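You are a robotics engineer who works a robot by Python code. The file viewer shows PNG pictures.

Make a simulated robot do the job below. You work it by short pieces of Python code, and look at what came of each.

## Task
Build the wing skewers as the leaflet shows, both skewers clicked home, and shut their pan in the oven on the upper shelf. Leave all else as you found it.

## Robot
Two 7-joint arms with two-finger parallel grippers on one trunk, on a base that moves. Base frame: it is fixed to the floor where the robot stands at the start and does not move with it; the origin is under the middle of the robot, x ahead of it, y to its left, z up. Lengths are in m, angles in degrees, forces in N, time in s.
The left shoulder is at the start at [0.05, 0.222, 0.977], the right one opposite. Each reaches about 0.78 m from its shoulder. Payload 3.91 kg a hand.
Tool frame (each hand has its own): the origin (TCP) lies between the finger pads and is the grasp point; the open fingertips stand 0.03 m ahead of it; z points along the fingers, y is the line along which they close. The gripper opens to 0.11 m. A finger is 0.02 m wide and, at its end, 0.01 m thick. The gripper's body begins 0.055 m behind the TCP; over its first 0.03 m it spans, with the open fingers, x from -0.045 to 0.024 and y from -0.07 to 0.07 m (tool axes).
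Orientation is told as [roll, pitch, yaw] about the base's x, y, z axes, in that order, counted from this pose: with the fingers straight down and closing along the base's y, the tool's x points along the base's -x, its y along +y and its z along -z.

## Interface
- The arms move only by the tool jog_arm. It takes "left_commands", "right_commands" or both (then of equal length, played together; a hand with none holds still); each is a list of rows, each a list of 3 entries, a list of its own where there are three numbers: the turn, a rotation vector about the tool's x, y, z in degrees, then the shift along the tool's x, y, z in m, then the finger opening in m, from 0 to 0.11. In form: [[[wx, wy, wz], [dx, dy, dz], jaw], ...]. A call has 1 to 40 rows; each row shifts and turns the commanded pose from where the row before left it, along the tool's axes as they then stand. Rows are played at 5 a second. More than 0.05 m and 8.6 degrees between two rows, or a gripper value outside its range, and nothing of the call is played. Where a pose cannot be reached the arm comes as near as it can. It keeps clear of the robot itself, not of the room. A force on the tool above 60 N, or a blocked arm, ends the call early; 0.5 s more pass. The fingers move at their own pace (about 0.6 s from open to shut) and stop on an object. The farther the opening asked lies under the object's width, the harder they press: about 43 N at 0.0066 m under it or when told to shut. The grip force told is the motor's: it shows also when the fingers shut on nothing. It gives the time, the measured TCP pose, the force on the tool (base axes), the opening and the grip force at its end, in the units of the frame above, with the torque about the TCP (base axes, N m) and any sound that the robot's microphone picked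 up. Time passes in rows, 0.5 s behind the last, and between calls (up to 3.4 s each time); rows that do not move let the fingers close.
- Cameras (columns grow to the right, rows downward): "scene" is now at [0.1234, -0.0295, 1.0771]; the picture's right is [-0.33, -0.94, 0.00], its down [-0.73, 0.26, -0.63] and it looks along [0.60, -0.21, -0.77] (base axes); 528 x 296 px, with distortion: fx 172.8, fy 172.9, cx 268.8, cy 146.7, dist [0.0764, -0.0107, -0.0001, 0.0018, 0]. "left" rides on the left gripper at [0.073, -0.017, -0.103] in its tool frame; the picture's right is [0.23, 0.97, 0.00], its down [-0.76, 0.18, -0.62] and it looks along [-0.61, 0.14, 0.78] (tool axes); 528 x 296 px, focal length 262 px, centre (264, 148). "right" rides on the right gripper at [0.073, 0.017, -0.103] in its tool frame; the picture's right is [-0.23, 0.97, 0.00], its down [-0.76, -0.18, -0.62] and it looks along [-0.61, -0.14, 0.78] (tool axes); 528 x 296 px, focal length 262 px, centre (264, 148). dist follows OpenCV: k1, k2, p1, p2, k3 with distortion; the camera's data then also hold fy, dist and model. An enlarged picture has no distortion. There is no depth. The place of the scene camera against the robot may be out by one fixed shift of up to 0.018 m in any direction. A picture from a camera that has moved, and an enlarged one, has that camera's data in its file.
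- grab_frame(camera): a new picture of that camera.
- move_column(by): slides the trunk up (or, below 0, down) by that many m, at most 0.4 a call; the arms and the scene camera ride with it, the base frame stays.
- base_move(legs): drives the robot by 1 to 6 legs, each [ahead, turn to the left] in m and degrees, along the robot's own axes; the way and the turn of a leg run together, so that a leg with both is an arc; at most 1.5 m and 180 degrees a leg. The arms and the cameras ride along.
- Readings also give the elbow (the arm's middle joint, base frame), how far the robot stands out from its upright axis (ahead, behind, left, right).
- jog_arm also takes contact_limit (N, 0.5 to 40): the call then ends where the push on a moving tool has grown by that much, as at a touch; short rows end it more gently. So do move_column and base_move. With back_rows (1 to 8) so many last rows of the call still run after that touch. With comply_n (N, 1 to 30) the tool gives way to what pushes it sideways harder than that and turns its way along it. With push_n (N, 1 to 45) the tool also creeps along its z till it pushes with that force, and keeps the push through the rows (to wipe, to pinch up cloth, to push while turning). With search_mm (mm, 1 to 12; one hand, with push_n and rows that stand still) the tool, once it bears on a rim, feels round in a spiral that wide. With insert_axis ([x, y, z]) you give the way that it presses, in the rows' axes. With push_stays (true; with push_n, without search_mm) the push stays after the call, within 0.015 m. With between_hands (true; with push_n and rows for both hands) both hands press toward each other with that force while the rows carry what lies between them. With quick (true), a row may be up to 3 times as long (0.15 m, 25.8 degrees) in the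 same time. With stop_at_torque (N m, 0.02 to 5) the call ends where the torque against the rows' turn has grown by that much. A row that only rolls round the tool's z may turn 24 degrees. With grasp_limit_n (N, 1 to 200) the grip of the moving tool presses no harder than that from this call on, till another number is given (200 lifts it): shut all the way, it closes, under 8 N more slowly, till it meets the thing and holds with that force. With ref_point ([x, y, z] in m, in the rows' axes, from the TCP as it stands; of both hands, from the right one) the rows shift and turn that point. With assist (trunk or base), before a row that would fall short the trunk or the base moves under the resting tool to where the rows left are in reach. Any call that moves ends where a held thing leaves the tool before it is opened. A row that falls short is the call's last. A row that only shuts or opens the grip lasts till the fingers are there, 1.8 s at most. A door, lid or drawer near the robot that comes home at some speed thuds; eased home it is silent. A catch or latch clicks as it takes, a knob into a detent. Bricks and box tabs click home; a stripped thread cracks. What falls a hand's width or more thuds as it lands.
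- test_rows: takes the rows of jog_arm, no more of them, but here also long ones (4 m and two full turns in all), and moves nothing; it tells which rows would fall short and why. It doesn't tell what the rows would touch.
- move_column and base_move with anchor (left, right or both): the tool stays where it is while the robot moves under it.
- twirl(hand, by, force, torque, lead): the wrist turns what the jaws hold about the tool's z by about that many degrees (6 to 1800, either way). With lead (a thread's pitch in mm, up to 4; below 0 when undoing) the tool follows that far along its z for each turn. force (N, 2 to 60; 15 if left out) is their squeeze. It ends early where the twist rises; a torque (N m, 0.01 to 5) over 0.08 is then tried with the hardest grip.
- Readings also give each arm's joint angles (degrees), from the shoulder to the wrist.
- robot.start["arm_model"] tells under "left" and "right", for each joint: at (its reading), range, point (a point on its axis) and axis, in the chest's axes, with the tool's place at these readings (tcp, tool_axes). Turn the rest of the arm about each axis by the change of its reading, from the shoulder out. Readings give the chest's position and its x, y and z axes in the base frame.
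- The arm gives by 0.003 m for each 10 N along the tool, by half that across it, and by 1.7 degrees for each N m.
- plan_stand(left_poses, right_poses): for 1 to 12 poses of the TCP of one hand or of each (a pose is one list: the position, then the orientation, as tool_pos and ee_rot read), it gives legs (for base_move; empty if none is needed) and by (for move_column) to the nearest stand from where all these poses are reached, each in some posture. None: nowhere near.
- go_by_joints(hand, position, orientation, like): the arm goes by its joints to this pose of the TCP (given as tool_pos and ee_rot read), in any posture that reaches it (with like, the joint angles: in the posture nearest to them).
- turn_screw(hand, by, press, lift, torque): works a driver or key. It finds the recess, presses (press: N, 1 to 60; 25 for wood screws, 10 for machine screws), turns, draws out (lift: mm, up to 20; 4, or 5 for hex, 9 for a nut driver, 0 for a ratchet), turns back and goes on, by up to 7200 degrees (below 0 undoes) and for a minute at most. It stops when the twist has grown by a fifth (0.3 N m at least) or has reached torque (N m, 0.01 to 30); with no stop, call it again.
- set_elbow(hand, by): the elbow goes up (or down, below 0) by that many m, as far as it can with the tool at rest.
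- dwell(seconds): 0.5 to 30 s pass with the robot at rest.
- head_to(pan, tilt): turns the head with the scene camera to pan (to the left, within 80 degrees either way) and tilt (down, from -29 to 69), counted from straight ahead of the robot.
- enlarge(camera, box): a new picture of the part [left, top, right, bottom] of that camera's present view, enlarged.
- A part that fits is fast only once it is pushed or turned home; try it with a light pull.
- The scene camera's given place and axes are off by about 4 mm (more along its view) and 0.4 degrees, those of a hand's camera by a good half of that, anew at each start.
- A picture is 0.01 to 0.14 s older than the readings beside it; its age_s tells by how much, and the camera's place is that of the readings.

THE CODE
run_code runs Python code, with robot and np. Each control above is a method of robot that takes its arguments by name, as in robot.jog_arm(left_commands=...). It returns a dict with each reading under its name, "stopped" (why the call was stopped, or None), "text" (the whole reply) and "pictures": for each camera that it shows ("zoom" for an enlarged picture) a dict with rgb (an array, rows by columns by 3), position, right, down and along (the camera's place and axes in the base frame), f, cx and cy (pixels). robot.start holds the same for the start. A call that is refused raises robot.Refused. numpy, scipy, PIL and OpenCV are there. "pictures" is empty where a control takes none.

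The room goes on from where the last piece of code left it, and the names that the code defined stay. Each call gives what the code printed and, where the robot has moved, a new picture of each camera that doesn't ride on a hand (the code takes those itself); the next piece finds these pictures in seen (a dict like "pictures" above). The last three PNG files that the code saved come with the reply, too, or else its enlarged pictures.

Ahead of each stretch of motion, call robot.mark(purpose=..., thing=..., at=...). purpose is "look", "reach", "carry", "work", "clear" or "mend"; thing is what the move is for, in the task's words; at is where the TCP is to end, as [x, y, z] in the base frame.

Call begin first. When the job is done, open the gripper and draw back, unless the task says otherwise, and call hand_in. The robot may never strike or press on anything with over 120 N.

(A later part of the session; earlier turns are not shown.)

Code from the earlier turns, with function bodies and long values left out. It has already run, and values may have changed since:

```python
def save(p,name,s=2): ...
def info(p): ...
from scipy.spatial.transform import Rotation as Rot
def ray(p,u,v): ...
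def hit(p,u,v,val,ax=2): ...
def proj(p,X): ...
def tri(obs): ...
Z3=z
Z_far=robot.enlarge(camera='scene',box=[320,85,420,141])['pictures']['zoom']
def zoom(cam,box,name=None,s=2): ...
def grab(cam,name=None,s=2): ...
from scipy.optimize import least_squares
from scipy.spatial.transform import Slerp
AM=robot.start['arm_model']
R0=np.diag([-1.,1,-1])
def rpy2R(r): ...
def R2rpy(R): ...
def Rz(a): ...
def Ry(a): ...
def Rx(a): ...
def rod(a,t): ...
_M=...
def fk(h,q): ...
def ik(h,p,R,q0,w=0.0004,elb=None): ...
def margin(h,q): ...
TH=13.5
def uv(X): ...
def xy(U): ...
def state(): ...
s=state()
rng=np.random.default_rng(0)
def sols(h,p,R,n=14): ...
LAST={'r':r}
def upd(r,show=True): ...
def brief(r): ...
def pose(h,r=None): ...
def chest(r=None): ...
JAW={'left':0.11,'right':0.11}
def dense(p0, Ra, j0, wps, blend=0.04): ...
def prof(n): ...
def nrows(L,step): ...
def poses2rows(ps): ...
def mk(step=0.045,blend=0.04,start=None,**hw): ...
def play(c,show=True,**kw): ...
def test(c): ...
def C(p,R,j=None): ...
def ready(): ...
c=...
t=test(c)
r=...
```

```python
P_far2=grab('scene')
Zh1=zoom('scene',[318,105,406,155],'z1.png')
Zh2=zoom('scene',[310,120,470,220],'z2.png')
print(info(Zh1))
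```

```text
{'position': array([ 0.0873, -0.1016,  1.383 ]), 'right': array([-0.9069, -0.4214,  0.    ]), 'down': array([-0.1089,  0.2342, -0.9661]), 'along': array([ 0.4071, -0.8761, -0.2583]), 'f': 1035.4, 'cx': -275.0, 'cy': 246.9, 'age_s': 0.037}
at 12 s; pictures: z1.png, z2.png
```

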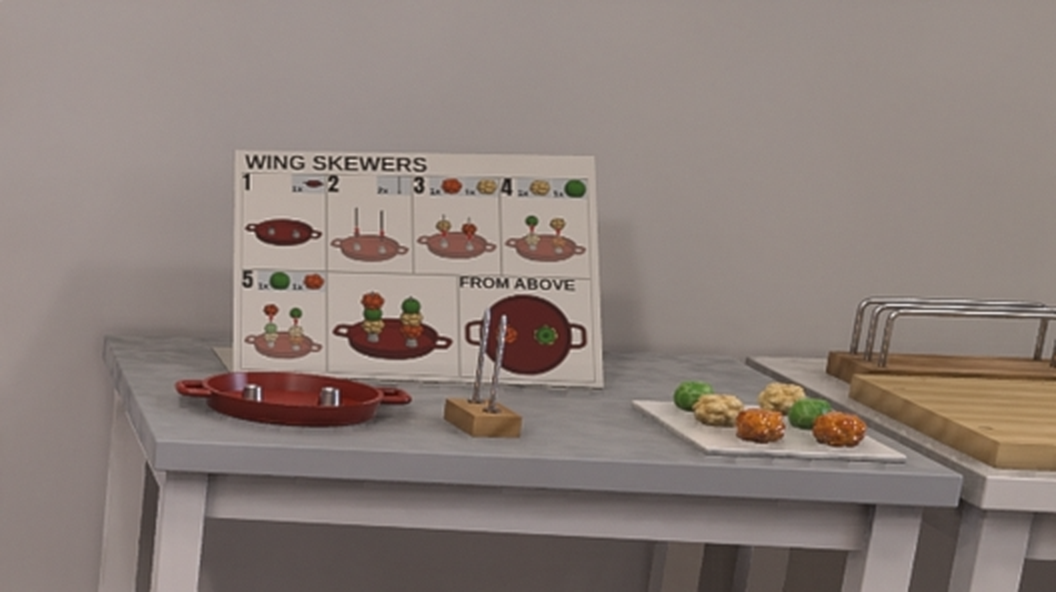

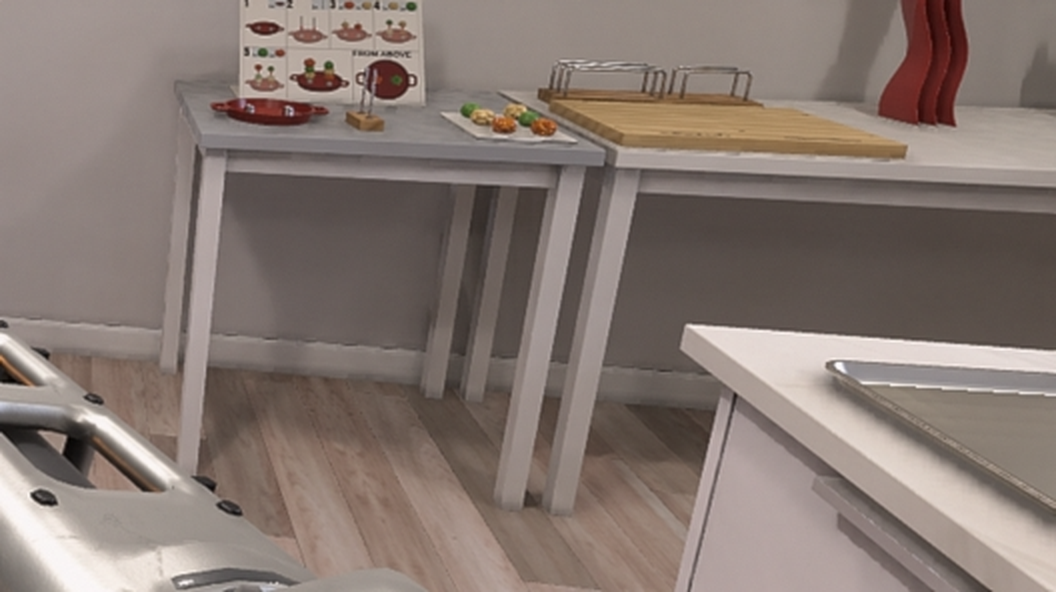

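```python
def T2(*a):
    X,e=tri([(p,u/2,v/2) for p,u,v in a]);return X,e
for n,a,b in [('FL',(138,405),(156,442)),('FR',(882,421),(963,476)),('BL',(87,351),(105,337)),('sockL',(243,363),(252,387)),('sockR',(296,366),(330,390)),('sk1',(441,288),(488,308)),('sk2',(457,290),(505,315)),('or',(768,385),(839,428)),('gr',(630,370),(691,395)),('leaf',(538,167),(595,156)),('leafb',(546,373),(604,387))]:
    X,e=T2((Z_far,*a),(Zh1,*b));print(n,uv(X),e)
print(uv(T2((Z3,596,285),(Zh2,686,324))[0]))
print(uv(hit(Zh2,528,585/2,0.92)))
```

```text
FL [-0.2572 -2.4125  0.857 ] [0.0003, 0.0003]
FR [-1.0348 -2.4067  0.8602] [0.0007, 0.0007]
BL [-0.2641 -3.0336  0.8585] [0.0, 0.0]
sockL [-0.3796 -2.5228  0.8984] [0.0102, 0.0102]
sockR [-0.4613 -2.5705  0.8901] [0.0004, 0.0004]
sk1 [-0.6229 -2.5973  0.9852] [0.0007, 0.0007]
sk2 [-0.6267 -2.5457  0.9863] [0.0008, 0.0008]
or [-0.9476 -2.4812  0.8888] [0.0002, 0.0002]
gr [-0.8606 -2.641   0.8864] [0.0006, 0.0006]
leaf [-0.8124 -2.9209  1.126 ] [0.0001, 0.0001]
leafb [-0.8088 -2.7648  0.8678] [0.0007, 0.0007]
[-0.6223 -1.3172  0.9212]
[-0.6261 -0.8795  0.92  ]
at 12 s; pictures: none, as the robot has not moved
```

```python
def simlegs(s,legs,n=1):
    x,y,h=s;out=[]
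    for a,t in legs:
        for k in range(n):
            aa,tt=a/n,np.radians(t/n);hh=np.radians(h)
            ch=aa*np.sinc(tt/2/np.pi);x+=ch*np.cos(hh+tt/2);y+=ch*np.sin(hh+tt/2);h+=t/n;out.append((x,y,h))
    return np.array(out)
def base_uv():
    b=LAST['r']['robot x, y, heading'];U=uv([b[0],b[1],0]);return np.array([U[0],U[1],b[2]-TH])
def biarc(s,g,sign=1):
    d=sign*np.hypot(g[0]-s[0],g[1]-s[1])/2
    def f(z):
        e=simlegs(s,[[z[0],z[1]],[z[0],z[2]]])[-1]-g;e[2]=((e[2]+180)%360-180)/100;return e
    z=least_squares(f,[d,0.1,0.1]).x;return [[float(z[0]),float(z[1])],[float(z[0]),float(z[2])]]
robot.mark(purpose="reach",thing="skewers",at=xy([-0.64,-2.45,1.09]).tolist())
upd(robot.head_to(pan=-15,tilt=45),False)
upd(robot.base_move(legs=[[0,-79.0],[1.15,0]]))
s=base_uv();print(s)
legs=biarc(s,np.array([-0.44,-2.06,-90]));print(legs)
pa=simlegs(s,legs,20);cl=np.hypot(pa[:,0]+0.622,pa[:,1]+1.317).min();print(cl)
if LAST['r']['stopped'] is None and cl>0.42:
    upd(robot.base_move(legs=legs));print(base_uv())
S1=grab('scene','scene.png',3)
```

```text
t 23.0 stopped None base [0.213, -1.109, -78.3] chest [0.2114, -1.1077, 1.2184]
  left [ 0.5791 -1.3993  1.0916] [  0.1  -0.1 -78.3] F [0.3 0.5 1. ] T [-0.01  0.01  0.  ] w 0.1101 g 0.1 q [100.  73. -88. 120.  98. -98.  48.]
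  right [ 0.0944 -1.5191  1.09  ] [  0.1  -0.1 100.5] F [ 0.3 -0.3  0.2] T [0.01 0.   0.02] w 0.0393 g 0.0 q [  85.   52.  -72.  118.   94. -104. -113.]
[ -0.0518  -1.1281 -91.8   ]
[[0.5170859888496379, -42.530944950624246], [0.5170859888496379, 44.330944950559505]]
0.4611158781616145
t 28.7 stopped None base [0.0644, -2.1105, -74.7] chest [0.0635, -2.1077, 1.2187]
  left [ 0.448  -2.3772  1.091 ] [  0.    0.1 -75.2] F [ 0.1  0.1 -0.1] T [ 0.01  0.   -0.03] w 0.1101 g 0.0 q [100.  73. -88. 120.  98. -98.  48.]
  right [-0.0321 -2.5247  1.089 ] [  0.   -0.1 103.6] F [0.9 0.2 0.4] T [-0.01 -0.01  0.  ] w 0.0393 g 0.1 q [  85.   52.  -72.  118.   94. -104. -113.]
[ -0.4301  -2.0672 -88.2   ]
at 29 s; pictures: scene, scene.png
```

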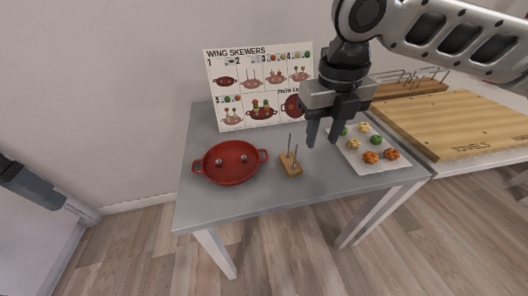

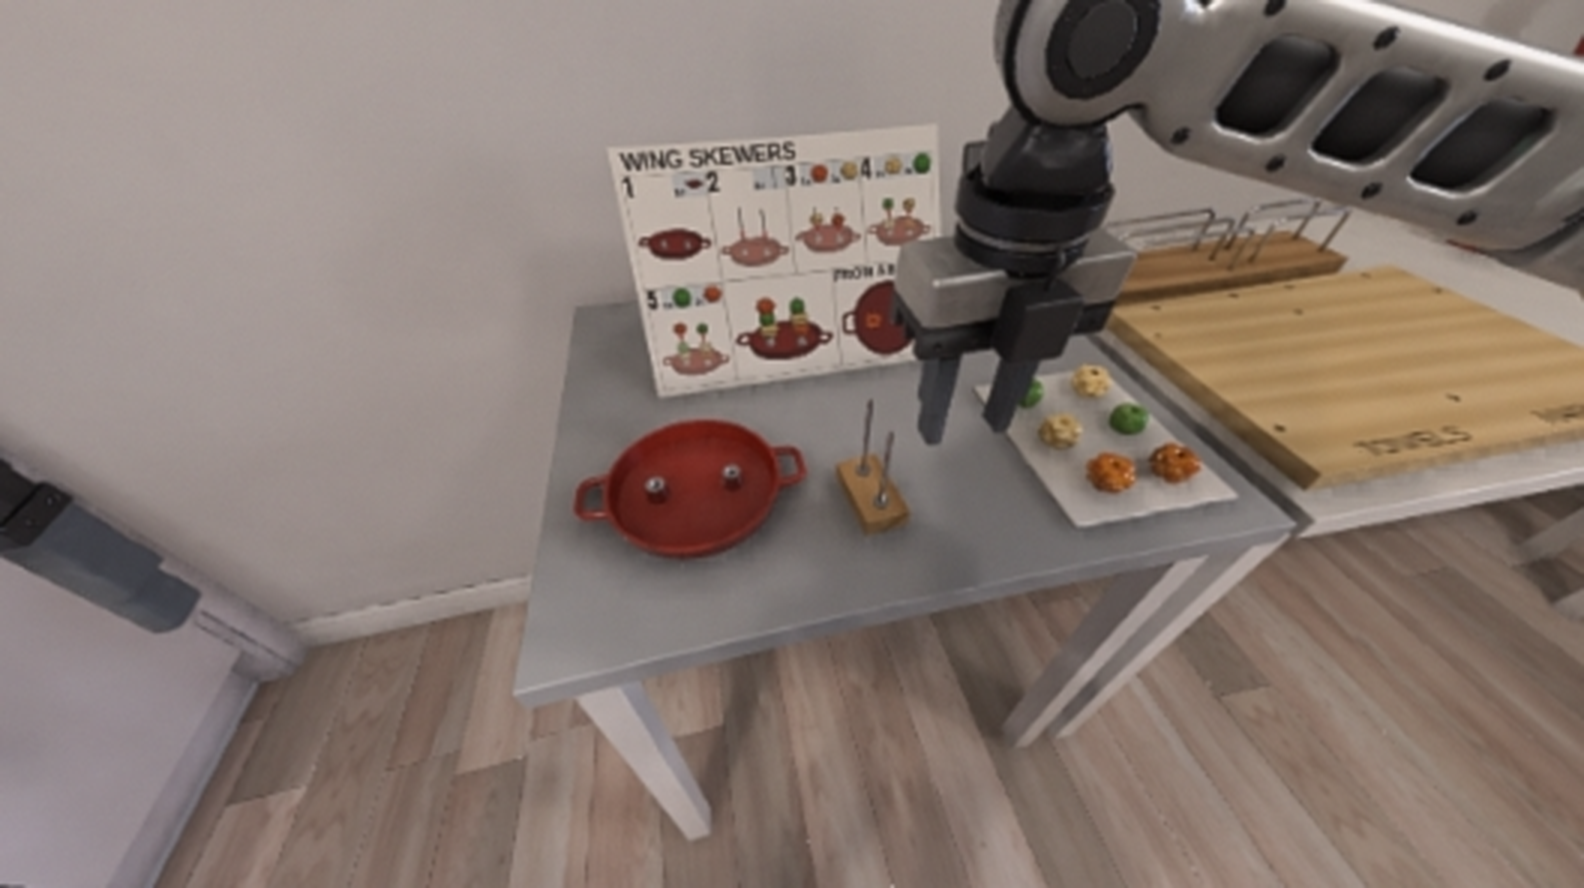

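```python
Zp=zoom('scene',[185,136,275,188],'z1.png')
Zs=zoom('scene',[258,128,348,180],'z2.png')
Zf=zoom('scene',[322,118,416,176],'z3.png')
print(info(Zp))
```

```text
{'position': array([ 0.0737, -2.2399,  1.3277]), 'right': array([-1.    ,  0.0028, -0.0001]), 'down': array([ 0.002 ,  0.7055, -0.7087]), 'along': array([-0.0019, -0.7087, -0.7055]), 'f': 988.5, 'cx': 482.5, 'cy': 61.2, 'age_s': 0.038}
at 29 s; pictures: z1.png, z2.png, z3.png
```

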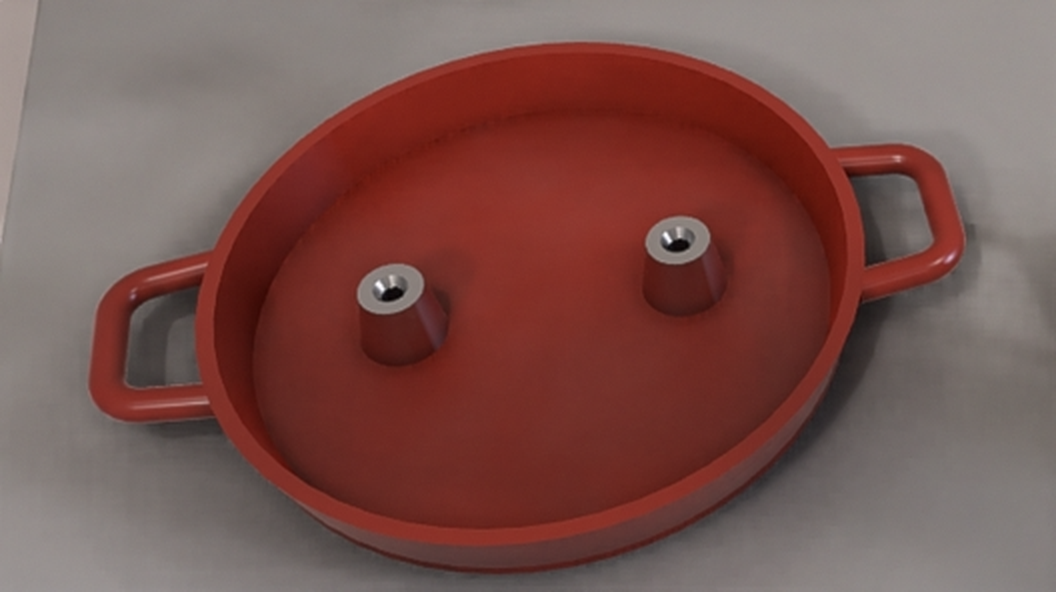

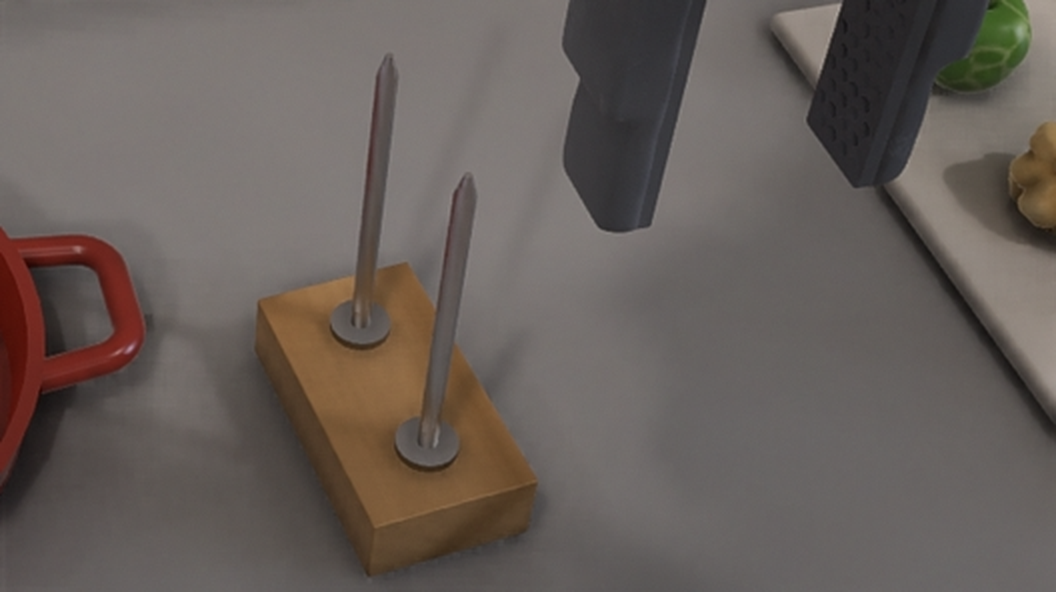

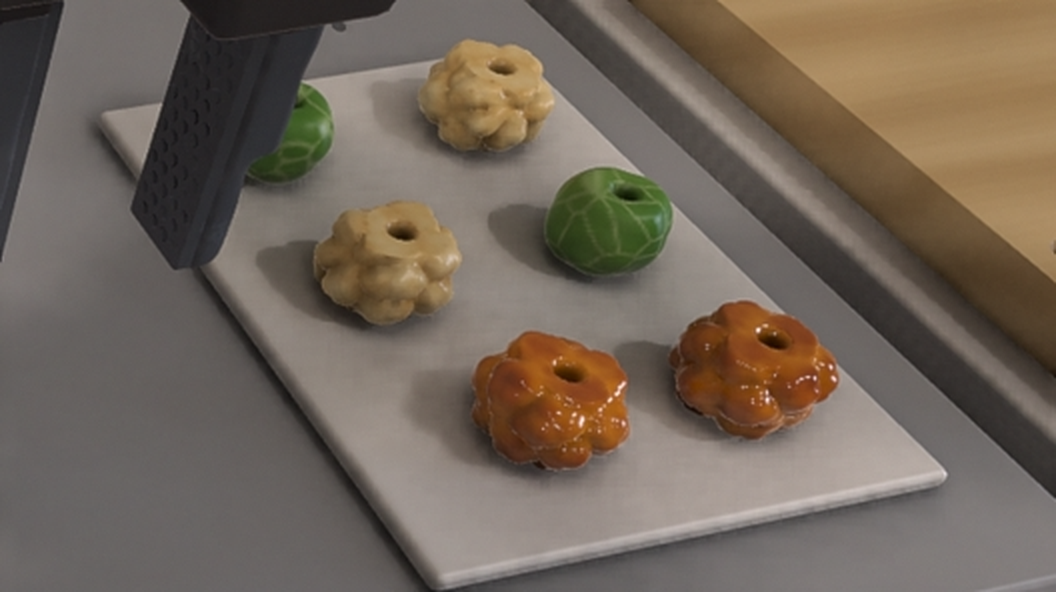

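```python
Zl=zoom('scene',[200,38,318,100],'z1.png')
Zl2=zoom('scene',[210,85,305,135],'z2.png')
H1=grab('right','z3.png')
```

```text
at 29 s; pictures: z1.png, z2.png, z3.png
```

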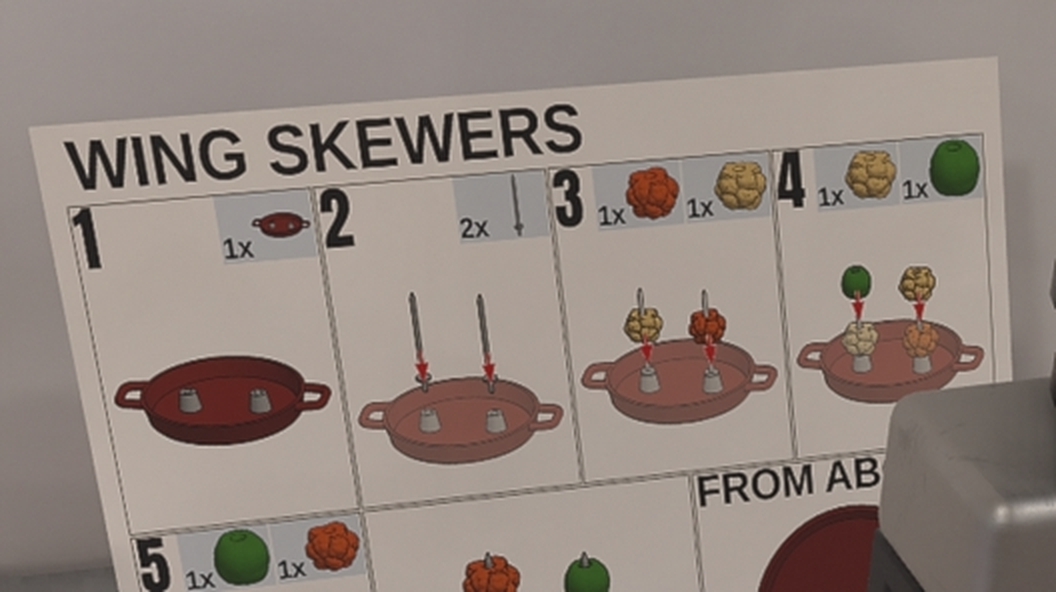

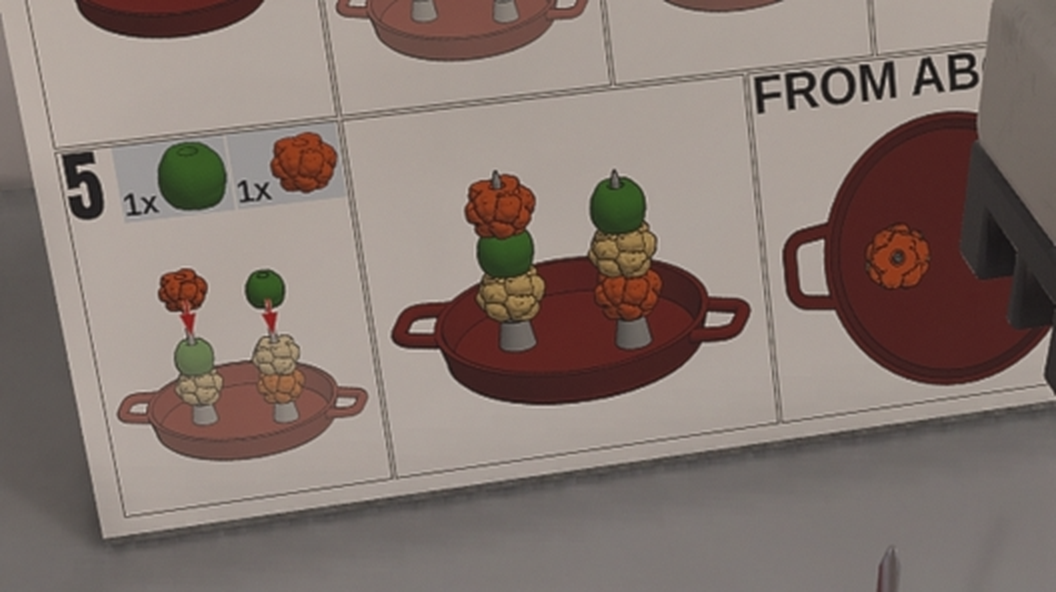

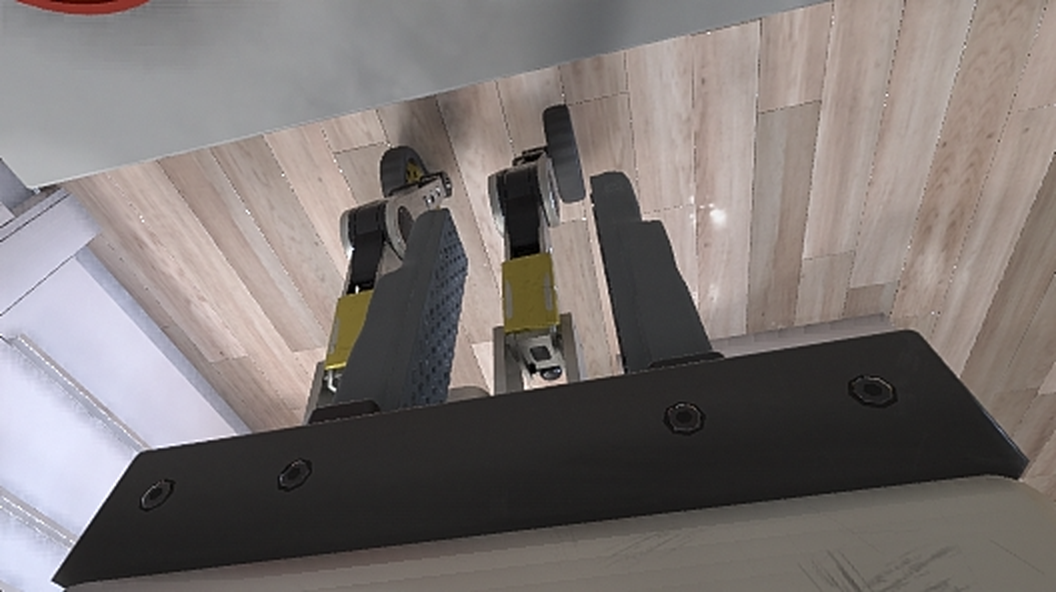

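```python
WO=np.array([0.0635,-2.1077,0]);WH=-76.5;WR=Rz(WH)
def w(X): return (np.array(X,float)-WO)@WR
def b(Xw): return np.array(Xw,float)@WR.T+WO
p,R=pose('right')
for t in [(0.01,0.0197,0.03),(-0.01,0.0197,0.03),(-0.01,-0.0197,0.03),(0.01,-0.0197,0.03)]:
    print(t,proj(Zs,p+R@np.array(t))*2)
for n,z,u,v,h in [('sockL',Zp,390,288,0.89),('sockR',Zp,678,240,0.89),('hL',Zp,108,350,0.885),('hR',Zp,941,205,0.885),('col1',Zs,360,323,0.884),('col2',Zs,427,442,0.884),('tip1',Zs,390,54,0.985),('tip2',Zs,469,173,0.985),('blk',Zs,368,575,0.86),('blkt',Zs,373,528,0.882),('blk2',Zs,529,529,0.86)]:
    print(n,w(hit(z,u/2,v/2,h)))
for n,u,v in [('o1',569,372),('o2',773,338),('p1',402,231),('p2',502,67),('g2',627,192),('g1',292,101)]:
    print(n,w(hit(Zf,u/2,v/2,0.896)))
for n,u,v in [('FL',515,692),('FR',1296,522),('BL',577,308),('leafL',659,397)]: print(n,w(hit(S1,u/3,v/3,0.86)))
print(w(T2((Zs,390,54),(Zh1,488,308),(Z_far,441,288))[0]),w(T2((Zs,469,173),(Zh1,505,315),(Z_far,457,290))[0]),w(T2((Zp,678,240),(Zh1,330,390),(Z_far,296,366))[0]))
```

```text
(0.01, 0.0197, 0.03) [[743.3403 111.1157]]
(-0.01, 0.0197, 0.03) [[788.811  177.0736]]
(-0.01, -0.0197, 0.03) [[601.9458 210.6673]]
(0.01, -0.0197, 0.03) [[562.2335 142.4287]]
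sockL [0.5315 0.053  0.89  ]
sockR [ 0.5303 -0.0305  0.89  ]
hL [0.5315 0.1327 0.885 ]
hR [ 0.5301 -0.1104  0.885 ]
col1 [ 0.5032 -0.1781  0.884 ]
col2 [ 0.4552 -0.1825  0.884 ]
tip1 [ 0.5088 -0.1803  0.985 ]
tip2 [ 0.4602 -0.1847  0.985 ]
blk [ 0.4313 -0.159   0.86  ]
blkt [ 0.4316 -0.1587  0.882 ]
blk2 [ 0.4354 -0.2093  0.86  ]
o1 [ 0.4361 -0.4452  0.896 ]
o2 [ 0.4335 -0.5214  0.896 ]
p1 [ 0.5096 -0.4308  0.896 ]
p2 [ 0.5846 -0.5232  0.896 ]
g2 [ 0.5088 -0.5223  0.896 ]
g1 [ 0.585  -0.4317  0.896 ]
FL [0.3541 0.1772 0.86  ]
FR [ 0.3476 -0.6021  0.86  ]
BL [0.9841 0.1688 0.86  ]
leafL [0.7181 0.0469 0.86  ]
[ 0.5058 -0.1831  0.9878] [ 0.4568 -0.1874  0.9886] [ 0.5313 -0.0344  0.8868]
at 29 s; pictures: none, as the robot has not moved
```

```python
def WP(p,R=None,j=None): return (b(p),None if R is None else WR@R,j)
RV=Rz(180)@R0
OBS=[]
def snap(h='right'):
    return pose(h)
T_1=pose('right')
robot.mark(purpose="reach",thing="first skewer",at=b([0.457,-0.173,0.96]).tolist())
c=mk(step=0.03,right=[WP([0.457,-0.173,1.045],RV,0.03)])
play(c);T_2=pose('right');print(w(T_2[0]))
H2=grab('right','z1.png')
Zs2=zoom('scene',[255,118,345,180],'z2.png')
Hz2=zoom('right',[180,0,360,130],'z3.png')
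```

```text
t 30.0 stopped None base [0.0645, -2.111, -74.7] chest [0.0642, -2.1074, 1.2187]
  left [ 0.4462 -2.3784  1.0917] [  0.    0.1 -75.2] F [-0.2  0.4 -0.5] T [-0.01  0.02 -0.01] w 0.1101 g 0.0 q [100.  73. -88. 120.  98. -98.  48.]
  right [ 0.0018 -2.5907  1.0448] [  0.1  -0.3 103.6] F [ 0.1  0.  -0.9] T [ 0.    0.   -0.03] w 0.032 g 0.0 q [  81.   43.  -76.  100.   85. -100. -122.]
  > right joints allow a turn about the tool's z of: [290.0, -50.0]
[ 0.4553 -0.1727  1.0448]
at 30 s; pictures: scene, z1.png, z2.png, z3.png
```

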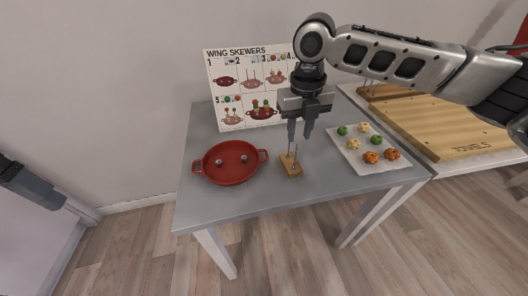

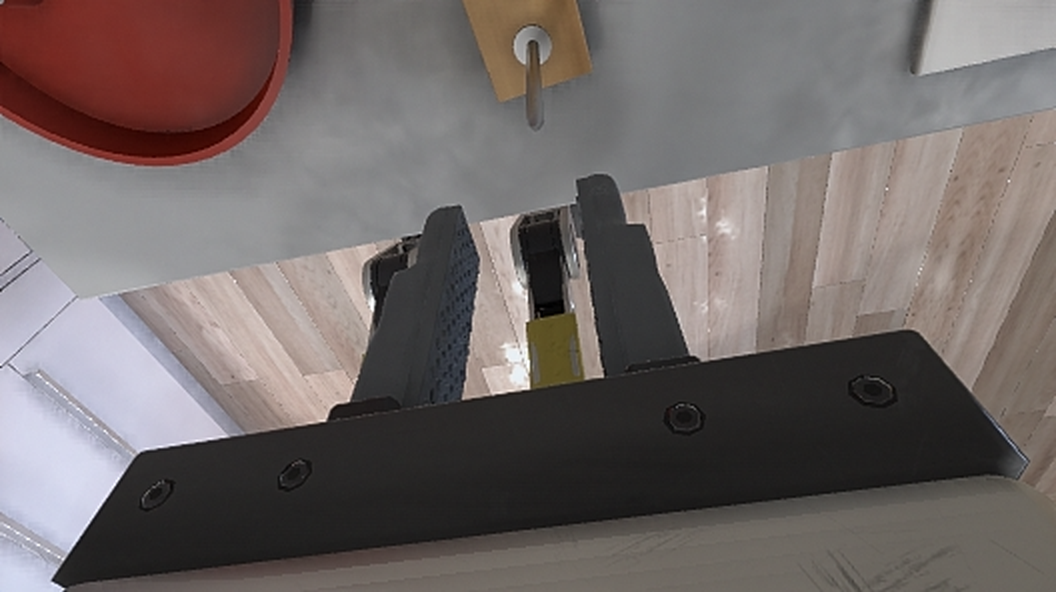

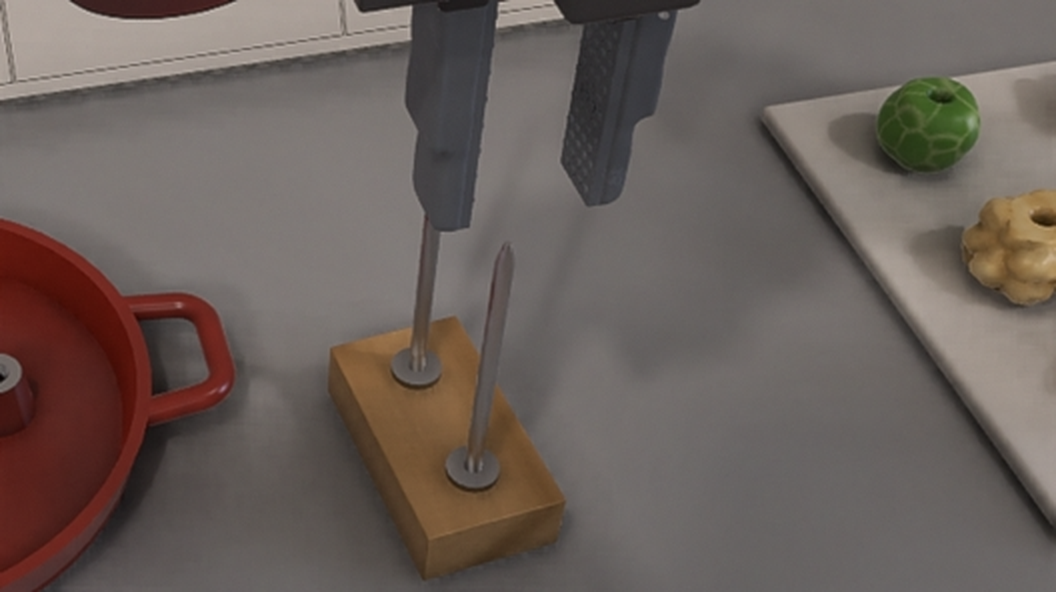

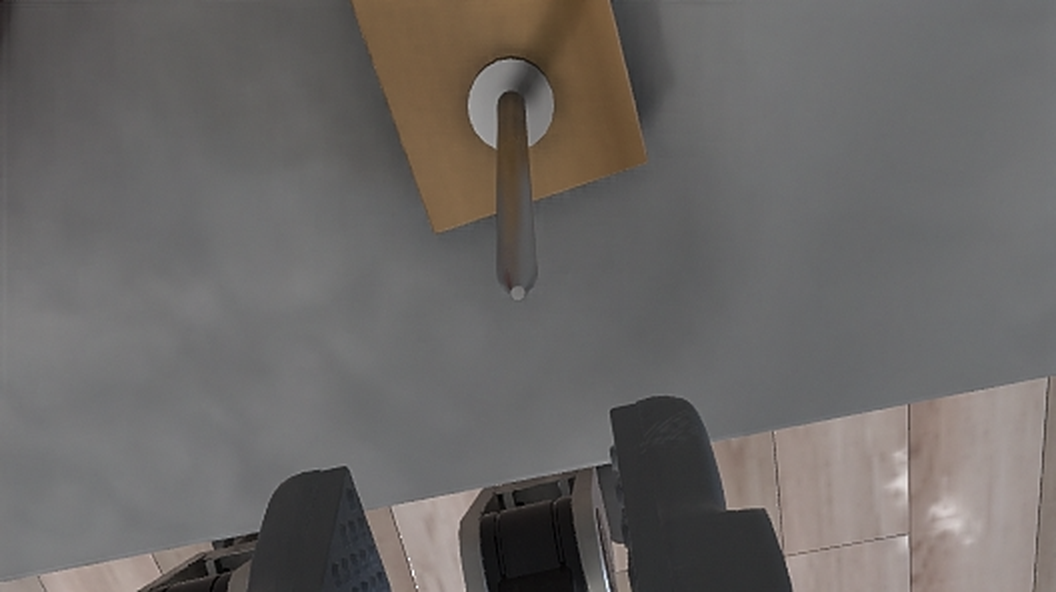

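```python
CAL={'scene':np.zeros(6),'right':np.zeros(6),'left':np.zeros(6)}
def cor(p,cam,c=None):
    c=CAL[cam] if c is None else c
    A=np.array([p['right'],p['down'],p['along']]).T
    q=dict(p);q['position']=np.array(p['position'])+A@c[:3]
    A=A@Rot.from_rotvec(c[3:]).as_matrix();q['right'],q['down'],q['along']=A.T;return q
# observations: (name, cam, pic, u2, v2, sigma_px2, toolpose or None, width)
OBS=[]
def ob(n,cam,p,u,v,s=1.5,T=None,wd=None): OBS.append((n,cam,p,u,v,s,T,wd))
ob('tip2','scene',Zs,469,174);ob('tip2','right',Hz2,517.5,293)
ob('col2','scene',Zs,427,441);ob('col2','right',Hz2,511,104)
ob('bNL','scene',Zs,373,528);ob('bNL','right',Hz2,437,234)
ob('bNR','scene',Zs,537,481);ob('bNR','right',Hz2,647,162)
ob('tFL','scene',S1,515*2/3,692*2/3,2);ob('tFL','right',H2,80,298,3);ob('tFL','right',H1,36,188,3)
ob('F++','right',Hz2,610,408,3,T_2,0.032);ob('F+-','right',Hz2,347,466,3,T_2,0.032)
ob('F--','right',H2,478,259,2,T_2,0.032)
ob('F++','scene',Zs2,561,161,2,T_2,0.032);ob('F-+','scene',Zs2,585,206,2,T_2,0.032);ob('F--','scene',Zs2,470,227,2,T_2,0.032)
ob('F++','scene',Zs,808,120,2,T_1,0.0393);ob('F-+','scene',Zs,856,186,2,T_1,0.0393);ob('F--','scene',Zs,652,226,2,T_1,0.0393)
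PTS={};VERT=[('tip2','col2',0.002)];FG=np.array([0.009,0.001,0.03])
def ba(show=True):
    global FG
    names=sorted({o[0] for o in OBS if o[0][0]!='F'})
    for n in names:
        if n not in PTS:
            os_=[o for o in OBS if o[0]==n]
            if os_[0][6] is None: PTS[n]=w(tri([(cor(o[2],o[1]),o[3]/2,o[4]/2) for o in os_])[0]) if len(os_)>1 else w(hit(cor(os_[0][2],os_[0][1]),os_[0][3]/2,os_[0][4]/2,0.9))
            else: PTS[n]=np.array([0,0,0.05])
    x0=np.concatenate([CAL['scene'],CAL['right'],CAL['left'],FG]+[PTS[n] for n in names])
    def res(x,det=False):
        cal={'scene':x[:6],'right':x[6:12],'left':x[12:18]};fg=x[18:21];P={n:x[21+3*i:24+3*i] for i,n in enumerate(names)}
        e=[]
        for n,cam,p,u,v,s,T,wd in OBS:
            if n[0]=='F': X=np.array([fg[0]*(1 if n[1]=='+' else -1),(wd/2+fg[1])*(1 if n[2]=='+' else -1),fg[2]])
            else: X=P[n]
            X=b(X) if T is None else T[0]+T[1]@X
            d=proj(cor(p,cam,cal[cam]),X)[0]*2-[u,v]
            if det and np.abs(d).max()>1.5*s: print('  res',n,cam,d.round(1))
            e.append(d/s)
        e.append(cal['scene']/np.r_[[0.01]*3,[0.005]*3])
        for h in ('right','left'): e.append(cal[h]/np.r_[0.0015,0.0015,0.0025,[0.003]*3])
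        e.append((fg-[0.009,0.001,0.03])/[0.0015,0.001,0.0015])
        for a_,b_,s in VERT: e.append((P[a_]-P[b_])[:2]/s)
        return np.concatenate(e)
    s=least_squares(res,x0,x_scale=0.001);x=s.x
    CAL['scene'],CAL['right'],CAL['left'],FG=x[:6],x[6:12],x[12:18],x[18:21]
    sd=np.sqrt(np.diag(np.linalg.pinv(s.jac.T@s.jac)))
    for i,n in enumerate(names): PTS[n]=x[21+3*i:24+3*i]
    if show:
        res(x,True);print('cost',s.cost,CAL,FG)
        for i,n in enumerate(names): print(n,PTS[n],sd[21+3*i:24+3*i])
ba()
def meas(z,cam,u,v,h): return w(hit(cor(z,cam),u/2,v/2,h))
print('tip1',meas(Zs,'scene',390,55,PTS['tip2'][2]),'col1',meas(Zs,'scene',360,322,PTS['col2'][2]))
print(meas(Zp,'scene',390,288,0.887),meas(Zp,'scene',678,240,0.887))
```

```text
cost 11.432522283099148 {'scene': array([-0.005 , -0.0017,  0.0226,  0.0048,  0.0013,  0.0014]), 'right': array([ 0.0014, -0.0014, -0.0026,  0.0018, -0.0008,  0.0003]), 'left': array([-0., -0., -0.,  0.,  0.,  0.])} [0.0095 0.0007 0.0295]
bNL [ 0.4459 -0.1569  0.8764] [0.0005 0.0005 0.002 ]
bNR [ 0.4505 -0.2056  0.8764] [0.0006 0.0006 0.0021]
col2 [ 0.4691 -0.1796  0.8793] [0.0006 0.0005 0.0021]
tFL [0.3706 0.1741 0.8528] [0.0016 0.0032 0.0035]
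tip2 [ 0.4687 -0.1794  0.9827] [0.0004 0.0003 0.0015]
tip1 [ 0.5159 -0.1754  0.9827] col1 [ 0.5163 -0.1757  0.8793]
[0.5423 0.051  0.887 ] [ 0.5411 -0.0306  0.887 ]
at 30 s; pictures: none, as the robot has not moved
```

```python
robot.mark(purpose="reach",thing="first skewer",at=b([0.469,-0.1795,0.943]).tolist())
c=mk(step=0.03,blend=0.02,right=[WP([0.469,-0.1795,1.015],RV,0.026),WP([0.469,-0.1795,0.943],RV,0.02)])
r=play(c);T_3=pose('right');W_3=r['right_width'];print(w(T_3[0]))
Hz3=zoom('right',[200,30,340,170],'z1.png')
Zs3=zoom('scene',[258,128,348,180],'z2.png')
print(proj(cor(Hz3,'right'),b([PTS['col2'],PTS['bNL'],PTS['bNR']]))*2)
```

```text
t 31.5 stopped None base [0.0645, -2.111, -74.7] chest [0.0642, -2.1074, 1.219]
  left [ 0.4462 -2.3784  1.0917] [  0.    0.1 -75.2] F [-0.1 -0.5 -0.1] T [-0.05  0.01  0.  ] w 0.1101 g 0.1 q [100.  73. -88. 120.  98. -98.  48.]
  right [-0.0005 -2.6087  0.9438] [  0.4   0.  103.3] F [-0.4  0.  -1.1] T [-0.01  0.03 -0.01] w 0.0208 g 0.0 q [  72.   41.  -82.   94.   76.  -88. -126.]
  > right joints allow a turn about the tool's z of: [310.0, -40.0]
[ 0.4722 -0.1792  0.9438]
[[502.1968 254.7758]
 [410.9996 388.8189]
 [673.179  311.073 ]]
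at 32 s; pictures: scene, z1.png, z2.png
```

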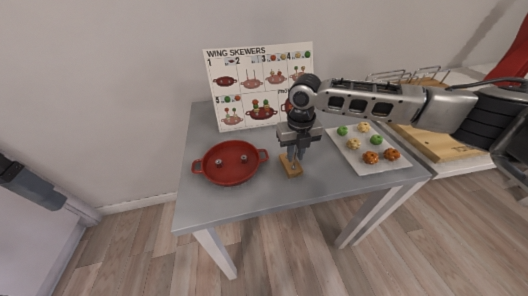

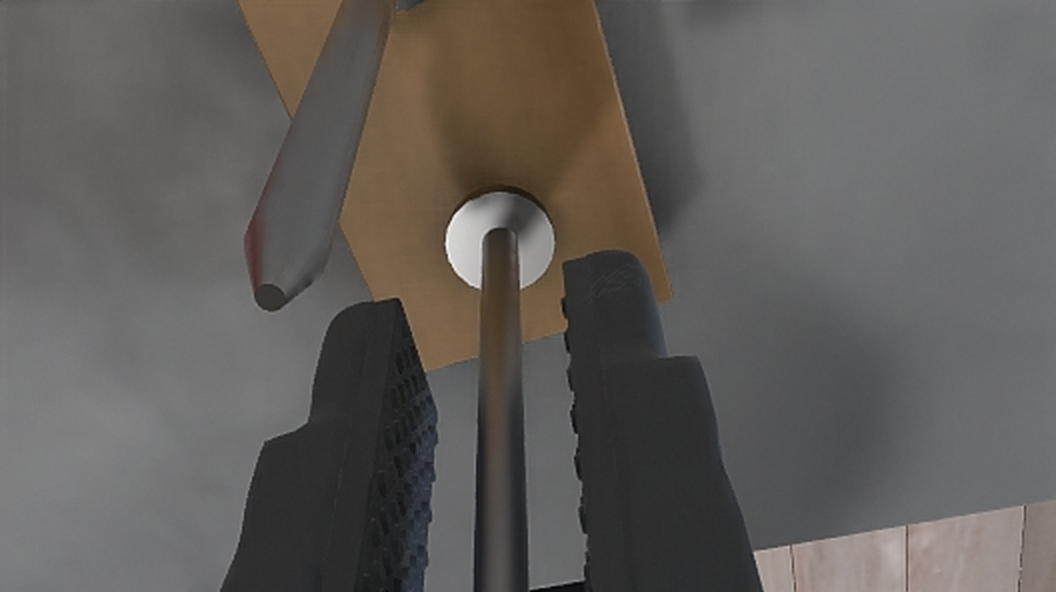

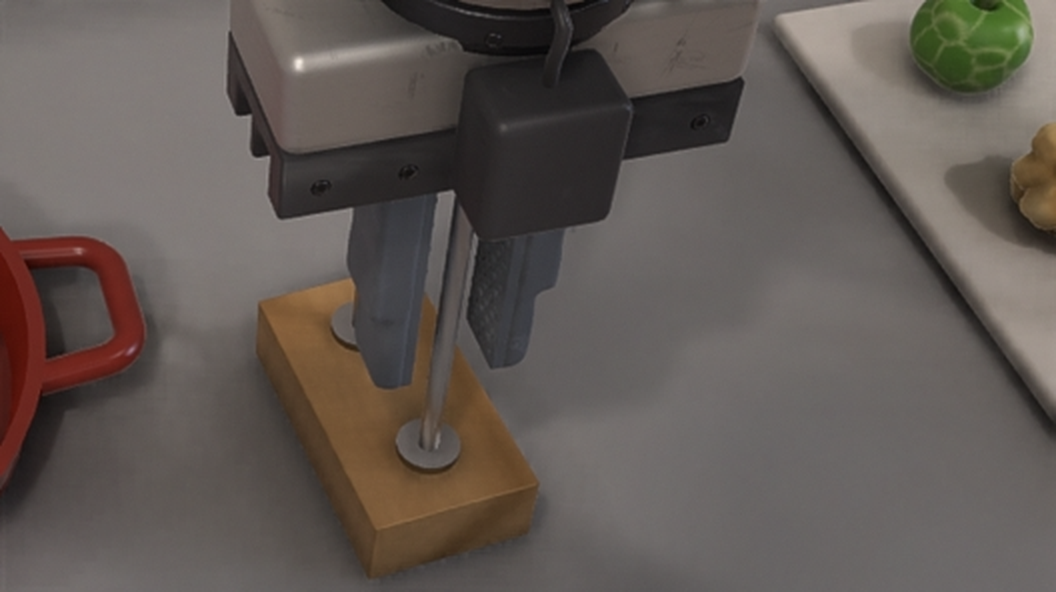

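```python
for T,p in [(T_1,H1),(T_2,Hz2),(T_2,H2),(T_3,Hz3)]:
    print(T[1].T@(p['position']-T[0]),T[1].T@p['along'],T[1].T@p['right'],w(p['position']))
for p in (S1,Zs,Zs2,Zs3): print(p['position'],p['along'],p['right'])
cp,cR=chest();P,RR,_=fk('right',np.array(r['right_joint angles']));print(w(cp+cR@P),R2rpy(WR.T@cR@RR),R2rpy(WR.T@T_3[1]))
print(r['text'])
```

```text
[ 0.0727  0.0159 -0.1033] [-0.6072 -0.1399  0.7821] [-0.2265  0.9741 -0.0016] [ 0.4561 -0.2061  1.1922]
[ 0.0728  0.0164 -0.1017] [-0.6074 -0.1401  0.7818] [-0.2249  0.9745 -0.0001] [ 0.5286 -0.1888  1.1461]
[ 0.0728  0.0164 -0.1017] [-0.6074 -0.1401  0.7818] [-0.2249  0.9745 -0.0001] [ 0.5286 -0.1888  1.1461]
[ 0.0737  0.0175 -0.102 ] [-0.6049 -0.1459  0.7829] [-0.2301  0.9732  0.0034] [ 0.5459 -0.1963  1.0459]
[ 0.0737 -2.2399  1.3277] [-0.0019 -0.7087 -0.7055] [-1.      0.0028 -0.0001]
[ 0.0737 -2.2399  1.3277] [-0.0019 -0.7087 -0.7055] [-1.      0.0028 -0.0001]
[ 0.0739 -2.241   1.3276] [-0.0018 -0.7081 -0.7061] [-1.      0.0025  0.    ]
[ 0.0739 -2.2411  1.328 ] [-0.0018 -0.7081 -0.7061] [-1.      0.0025  0.    ]
[ 0.4724 -0.1792  0.9429] [  0.2554   0.0438 179.6945] [  0.4   0.  179.8]
time: 31.5
left_tool_pos: [0.4462, -2.3784, 1.0917]
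left_ee_rot: [0.0, 0.1, -75.2]
left_contact_force: [-0.1, -0.5, -0.1]
left_torque: [-0.05, 0.01, 0.0]
left_width: 0.1101
left_grasp_force: 0.1
left_joint angles: [99.7, 72.8, -88.2, 120.4, 98.2, -98.1, 48.3]
left_elbow: [0.5879, -2.1337, 1.2396]
right_tool_pos: [-0.0005, -2.6087, 0.9438]
right_ee_rot: [0.4, 0.0, 103.3]
right_contact_force: [-0.4, 0.0, -1.1]
right_torque: [-0.01, 0.03, -0.01]
right_width: 0.0208
right_grasp_force: 0.0
right_joint angles: [72.3, 41.4, -81.6, 94.1, 76.4, -87.7, -126.4]
right_elbow: [-0.2541, -2.4781, 1.1482]
right joints allow a turn about the tool's z of: [310.0, -40.0]
trunk travel left (down, up): [-0.461, 0.022]
robot x, y, heading: [0.0645, -2.111, -74.7]
stands out: [0.569, 0.293, 0.563, 0.47]
chest position: [0.0642, -2.1074, 1.219]
chest axes: [[0.2549, -0.967, 0.0], [0.967, 0.2549, 0.0], [0.0, 0.0, 1.0]]
head pan, tilt: [-14.9, 44.9]
at 32 s; pictures: none, as the robot has not moved
```

```python
HX={'right':[],'left':[]}
def camA(p): return Rot.from_matrix(np.array([p['right'],p['down'],p['along']]).T).as_matrix()
def addHX(h,T,p): HX[h].append((T[1].T@(p['position']-T[0]),T[1].T@camA(p)))
for T,p in [(T_1,H1),(T_2,H2),(T_3,Hz3)]: addHX('right',T,p)
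HX['right']+= [(np.array([0.073,0.017,-0.103]),Rot.from_matrix(np.array([[-0.2265,0.974,0],[-0.762,-0.1772,-0.6226],[-0.6064,-0.141,0.7826]]).T).as_matrix())]*3
HX['left']+= [(np.array([0.073,-0.017,-0.103]),Rot.from_matrix(np.array([[0.2265,0.974,0],[-0.762,0.1772,-0.6226],[-0.6064,0.141,0.7826]]).T).as_matrix())]*3
HXM={h:(np.mean([a for a,_ in HX[h]],0),Rot.from_matrix([a for _,a in HX[h]]).mean().as_matrix()) for h in HX}
def tool_of(p,h='right'):
    t,A=HXM[h];R=camA(p)@A.T;return np.array(p['position'])-R@t,R
def pose(h,r=None):
    if r is not None: return np.array(r[h+'_tool_pos'],float),rpy2R(r[h+'_ee_rot'])
    return tool_of(grab(h),h)
def wpose(h='right'):
    p,R=pose(h);return w(p),R2rpy(WR.T@R)
for i,o in enumerate(OBS):
    if o[6] is T_1: OBS[i]=o[:6]+(tool_of(H1),o[7])
    elif o[6] is T_2: OBS[i]=o[:6]+(tool_of(H2),o[7])
T_3=tool_of(Hz3)
ob('col2','right',Hz3,500,242);ob('bNR','right',Hz3,672,297);ob('tip1','right',Hz3,269.5,297,2);ob('tip1','scene',Zs,390,55)
ob('col1','scene',Zs,360,322);VERT.append(('tip1','col1',0.001))
ob('F++','right',Hz3,562,261,3,T_3,W_3);ob('F+-','right',Hz3,399,298,3,T_3,W_3)
ob('F-+','scene',Zs3,492,367,2,T_3,W_3);ob('F--','scene',Zs3,410,384,2,T_3,W_3);ob('F++','scene',Zs3,467,321,2,T_3,W_3)
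ba();print(wpose())
```

```text
res F-+ scene [4.7 1.5]
  res F++ scene [-1.4 -4.4]
cost 24.388789332371474 {'scene': array([-0.0049, -0.0017,  0.0208,  0.0026, -0.0013,  0.0013]), 'right': array([ 0.0016, -0.0006, -0.0041,  0.0086, -0.0027, -0.0014]), 'left': array([-0., -0.,  0., -0., -0.,  0.])} [0.0095 0.0009 0.0303]
bNL [ 0.4468 -0.1564  0.8732] [0.0004 0.0004 0.0014]
bNR [ 0.4517 -0.206   0.8724] [0.0004 0.0003 0.0013]
col1 [ 0.5174 -0.175   0.8764] [0.001  0.0006 0.0018]
col2 [ 0.4704 -0.1794  0.8755] [0.0003 0.0003 0.0013]
tFL [0.3715 0.1785 0.85  ] [0.0015 0.0026 0.0032]
tip1 [ 0.5175 -0.1747  0.9805] [0.0004 0.0003 0.0013]
tip2 [ 0.4691 -0.1792  0.9811] [0.0003 0.0002 0.0013]
(array([ 0.4731, -0.1794,  0.9431]), array([  0.2337,   0.0826, 179.6032]))
at 32 s; pictures: none, as the robot has not moved
```

```python
def rel(h,dw,jaw=None,n=1,rot=(0,0,0)):
    p,R=pose(h);d=R.T@(WR@np.array(dw,float))/n;wv=R.T@(WR@np.array(rot,float))/n
    return [[wv.tolist(),d.tolist(),JAW[h] if jaw is None else jaw] for _ in range(n)]
def still(j,n=1): return [[[0,0,0],[0,0,0],j] for _ in range(n)]
sL=meas(Zp,'scene',390,288,0.878);sR=meas(Zp,'scene',678,240,0.878);print(sL,sR)
r=play({'right_commands':rel('right',[-0.0025,0,0],rot=(-0.2,0,0))+still(0.0)})
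Hz4=zoom('right',[200,30,340,170],'z1.png');print(wpose())
if 0.001<r['right_width']<0.009:
    robot.mark(purpose="carry",thing="first skewer",at=b([sL[0],sL[1],0.95]).tolist())
    p0=wpose()[0]
    c=mk(step=0.03,blend=0.02,right=[WP(p0+[0,0,0.06],RV),WP([sL[0],sL[1],0.99],RV)])
    if 'every row' in test(c)['text']:
        r=play(c);print(wpose())
        Hz5=zoom('right',[200,20,330,120],'z2.png')
        Zs5=zoom('scene',[185,125,275,177],'z3.png')
```

```text
[0.5493 0.0545 0.878 ] [ 0.5481 -0.029   0.878 ]
t 32.3 stopped None base [0.0645, -2.111, -74.7] chest [0.0642, -2.1074, 1.219]
  left [ 0.4462 -2.3784  1.0917] [  0.    0.1 -75.2] F [-0.1  0.6  0.6] T [-0.03 -0.03  0.03] w 0.1101 g 0.0 q [100.  73. -88. 120.  98. -98.  48.]
  right [-0.0013 -2.6067  0.942 ] [  0.4   0.  103.3] F [1.  0.9 0.4] T [-0.04 -0.02 -0.03] w 0.0049 g 43.4 q [  72.   42.  -82.   95.   76.  -88. -126.]
  > right joints allow a turn about the tool's z of: [310.0, -40.0]
(array([ 0.4695, -0.1784,  0.9446]), array([  0.0986,  -0.0173, 179.6812]))
{'right_commands': 13} every row is in reach
t 35.3 stopped None base [0.0645, -2.111, -74.7] chest [0.0642, -2.1075, 1.2187]
  left [ 0.4462 -2.3785  1.0917] [  0.    0.1 -75.2] F [-0.5  0.  -0.6] T [ 0.03  0.02 -0.01] w 0.1101 g 0.1 q [100.  73. -88. 120.  98. -98.  48.]
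  right [ 0.2438 -2.6285  0.9891] [  0.2   0.  103.7] F [ 1.3  0.2 -0.9] T [-0.05 -0.02 -0.02] w 0.0052 g 43.4 q [  82.   -9.  -81.   38.   77.  -90. -132.]
  > right joints allow a turn about the tool's z of: [310.0, -40.0]
(array([0.5484, 0.0534, 0.9894]), array([   0.1847,   -0.0694, -179.8459]))
at 35 s; pictures: scene, z1.png, z2.png, z3.png
```

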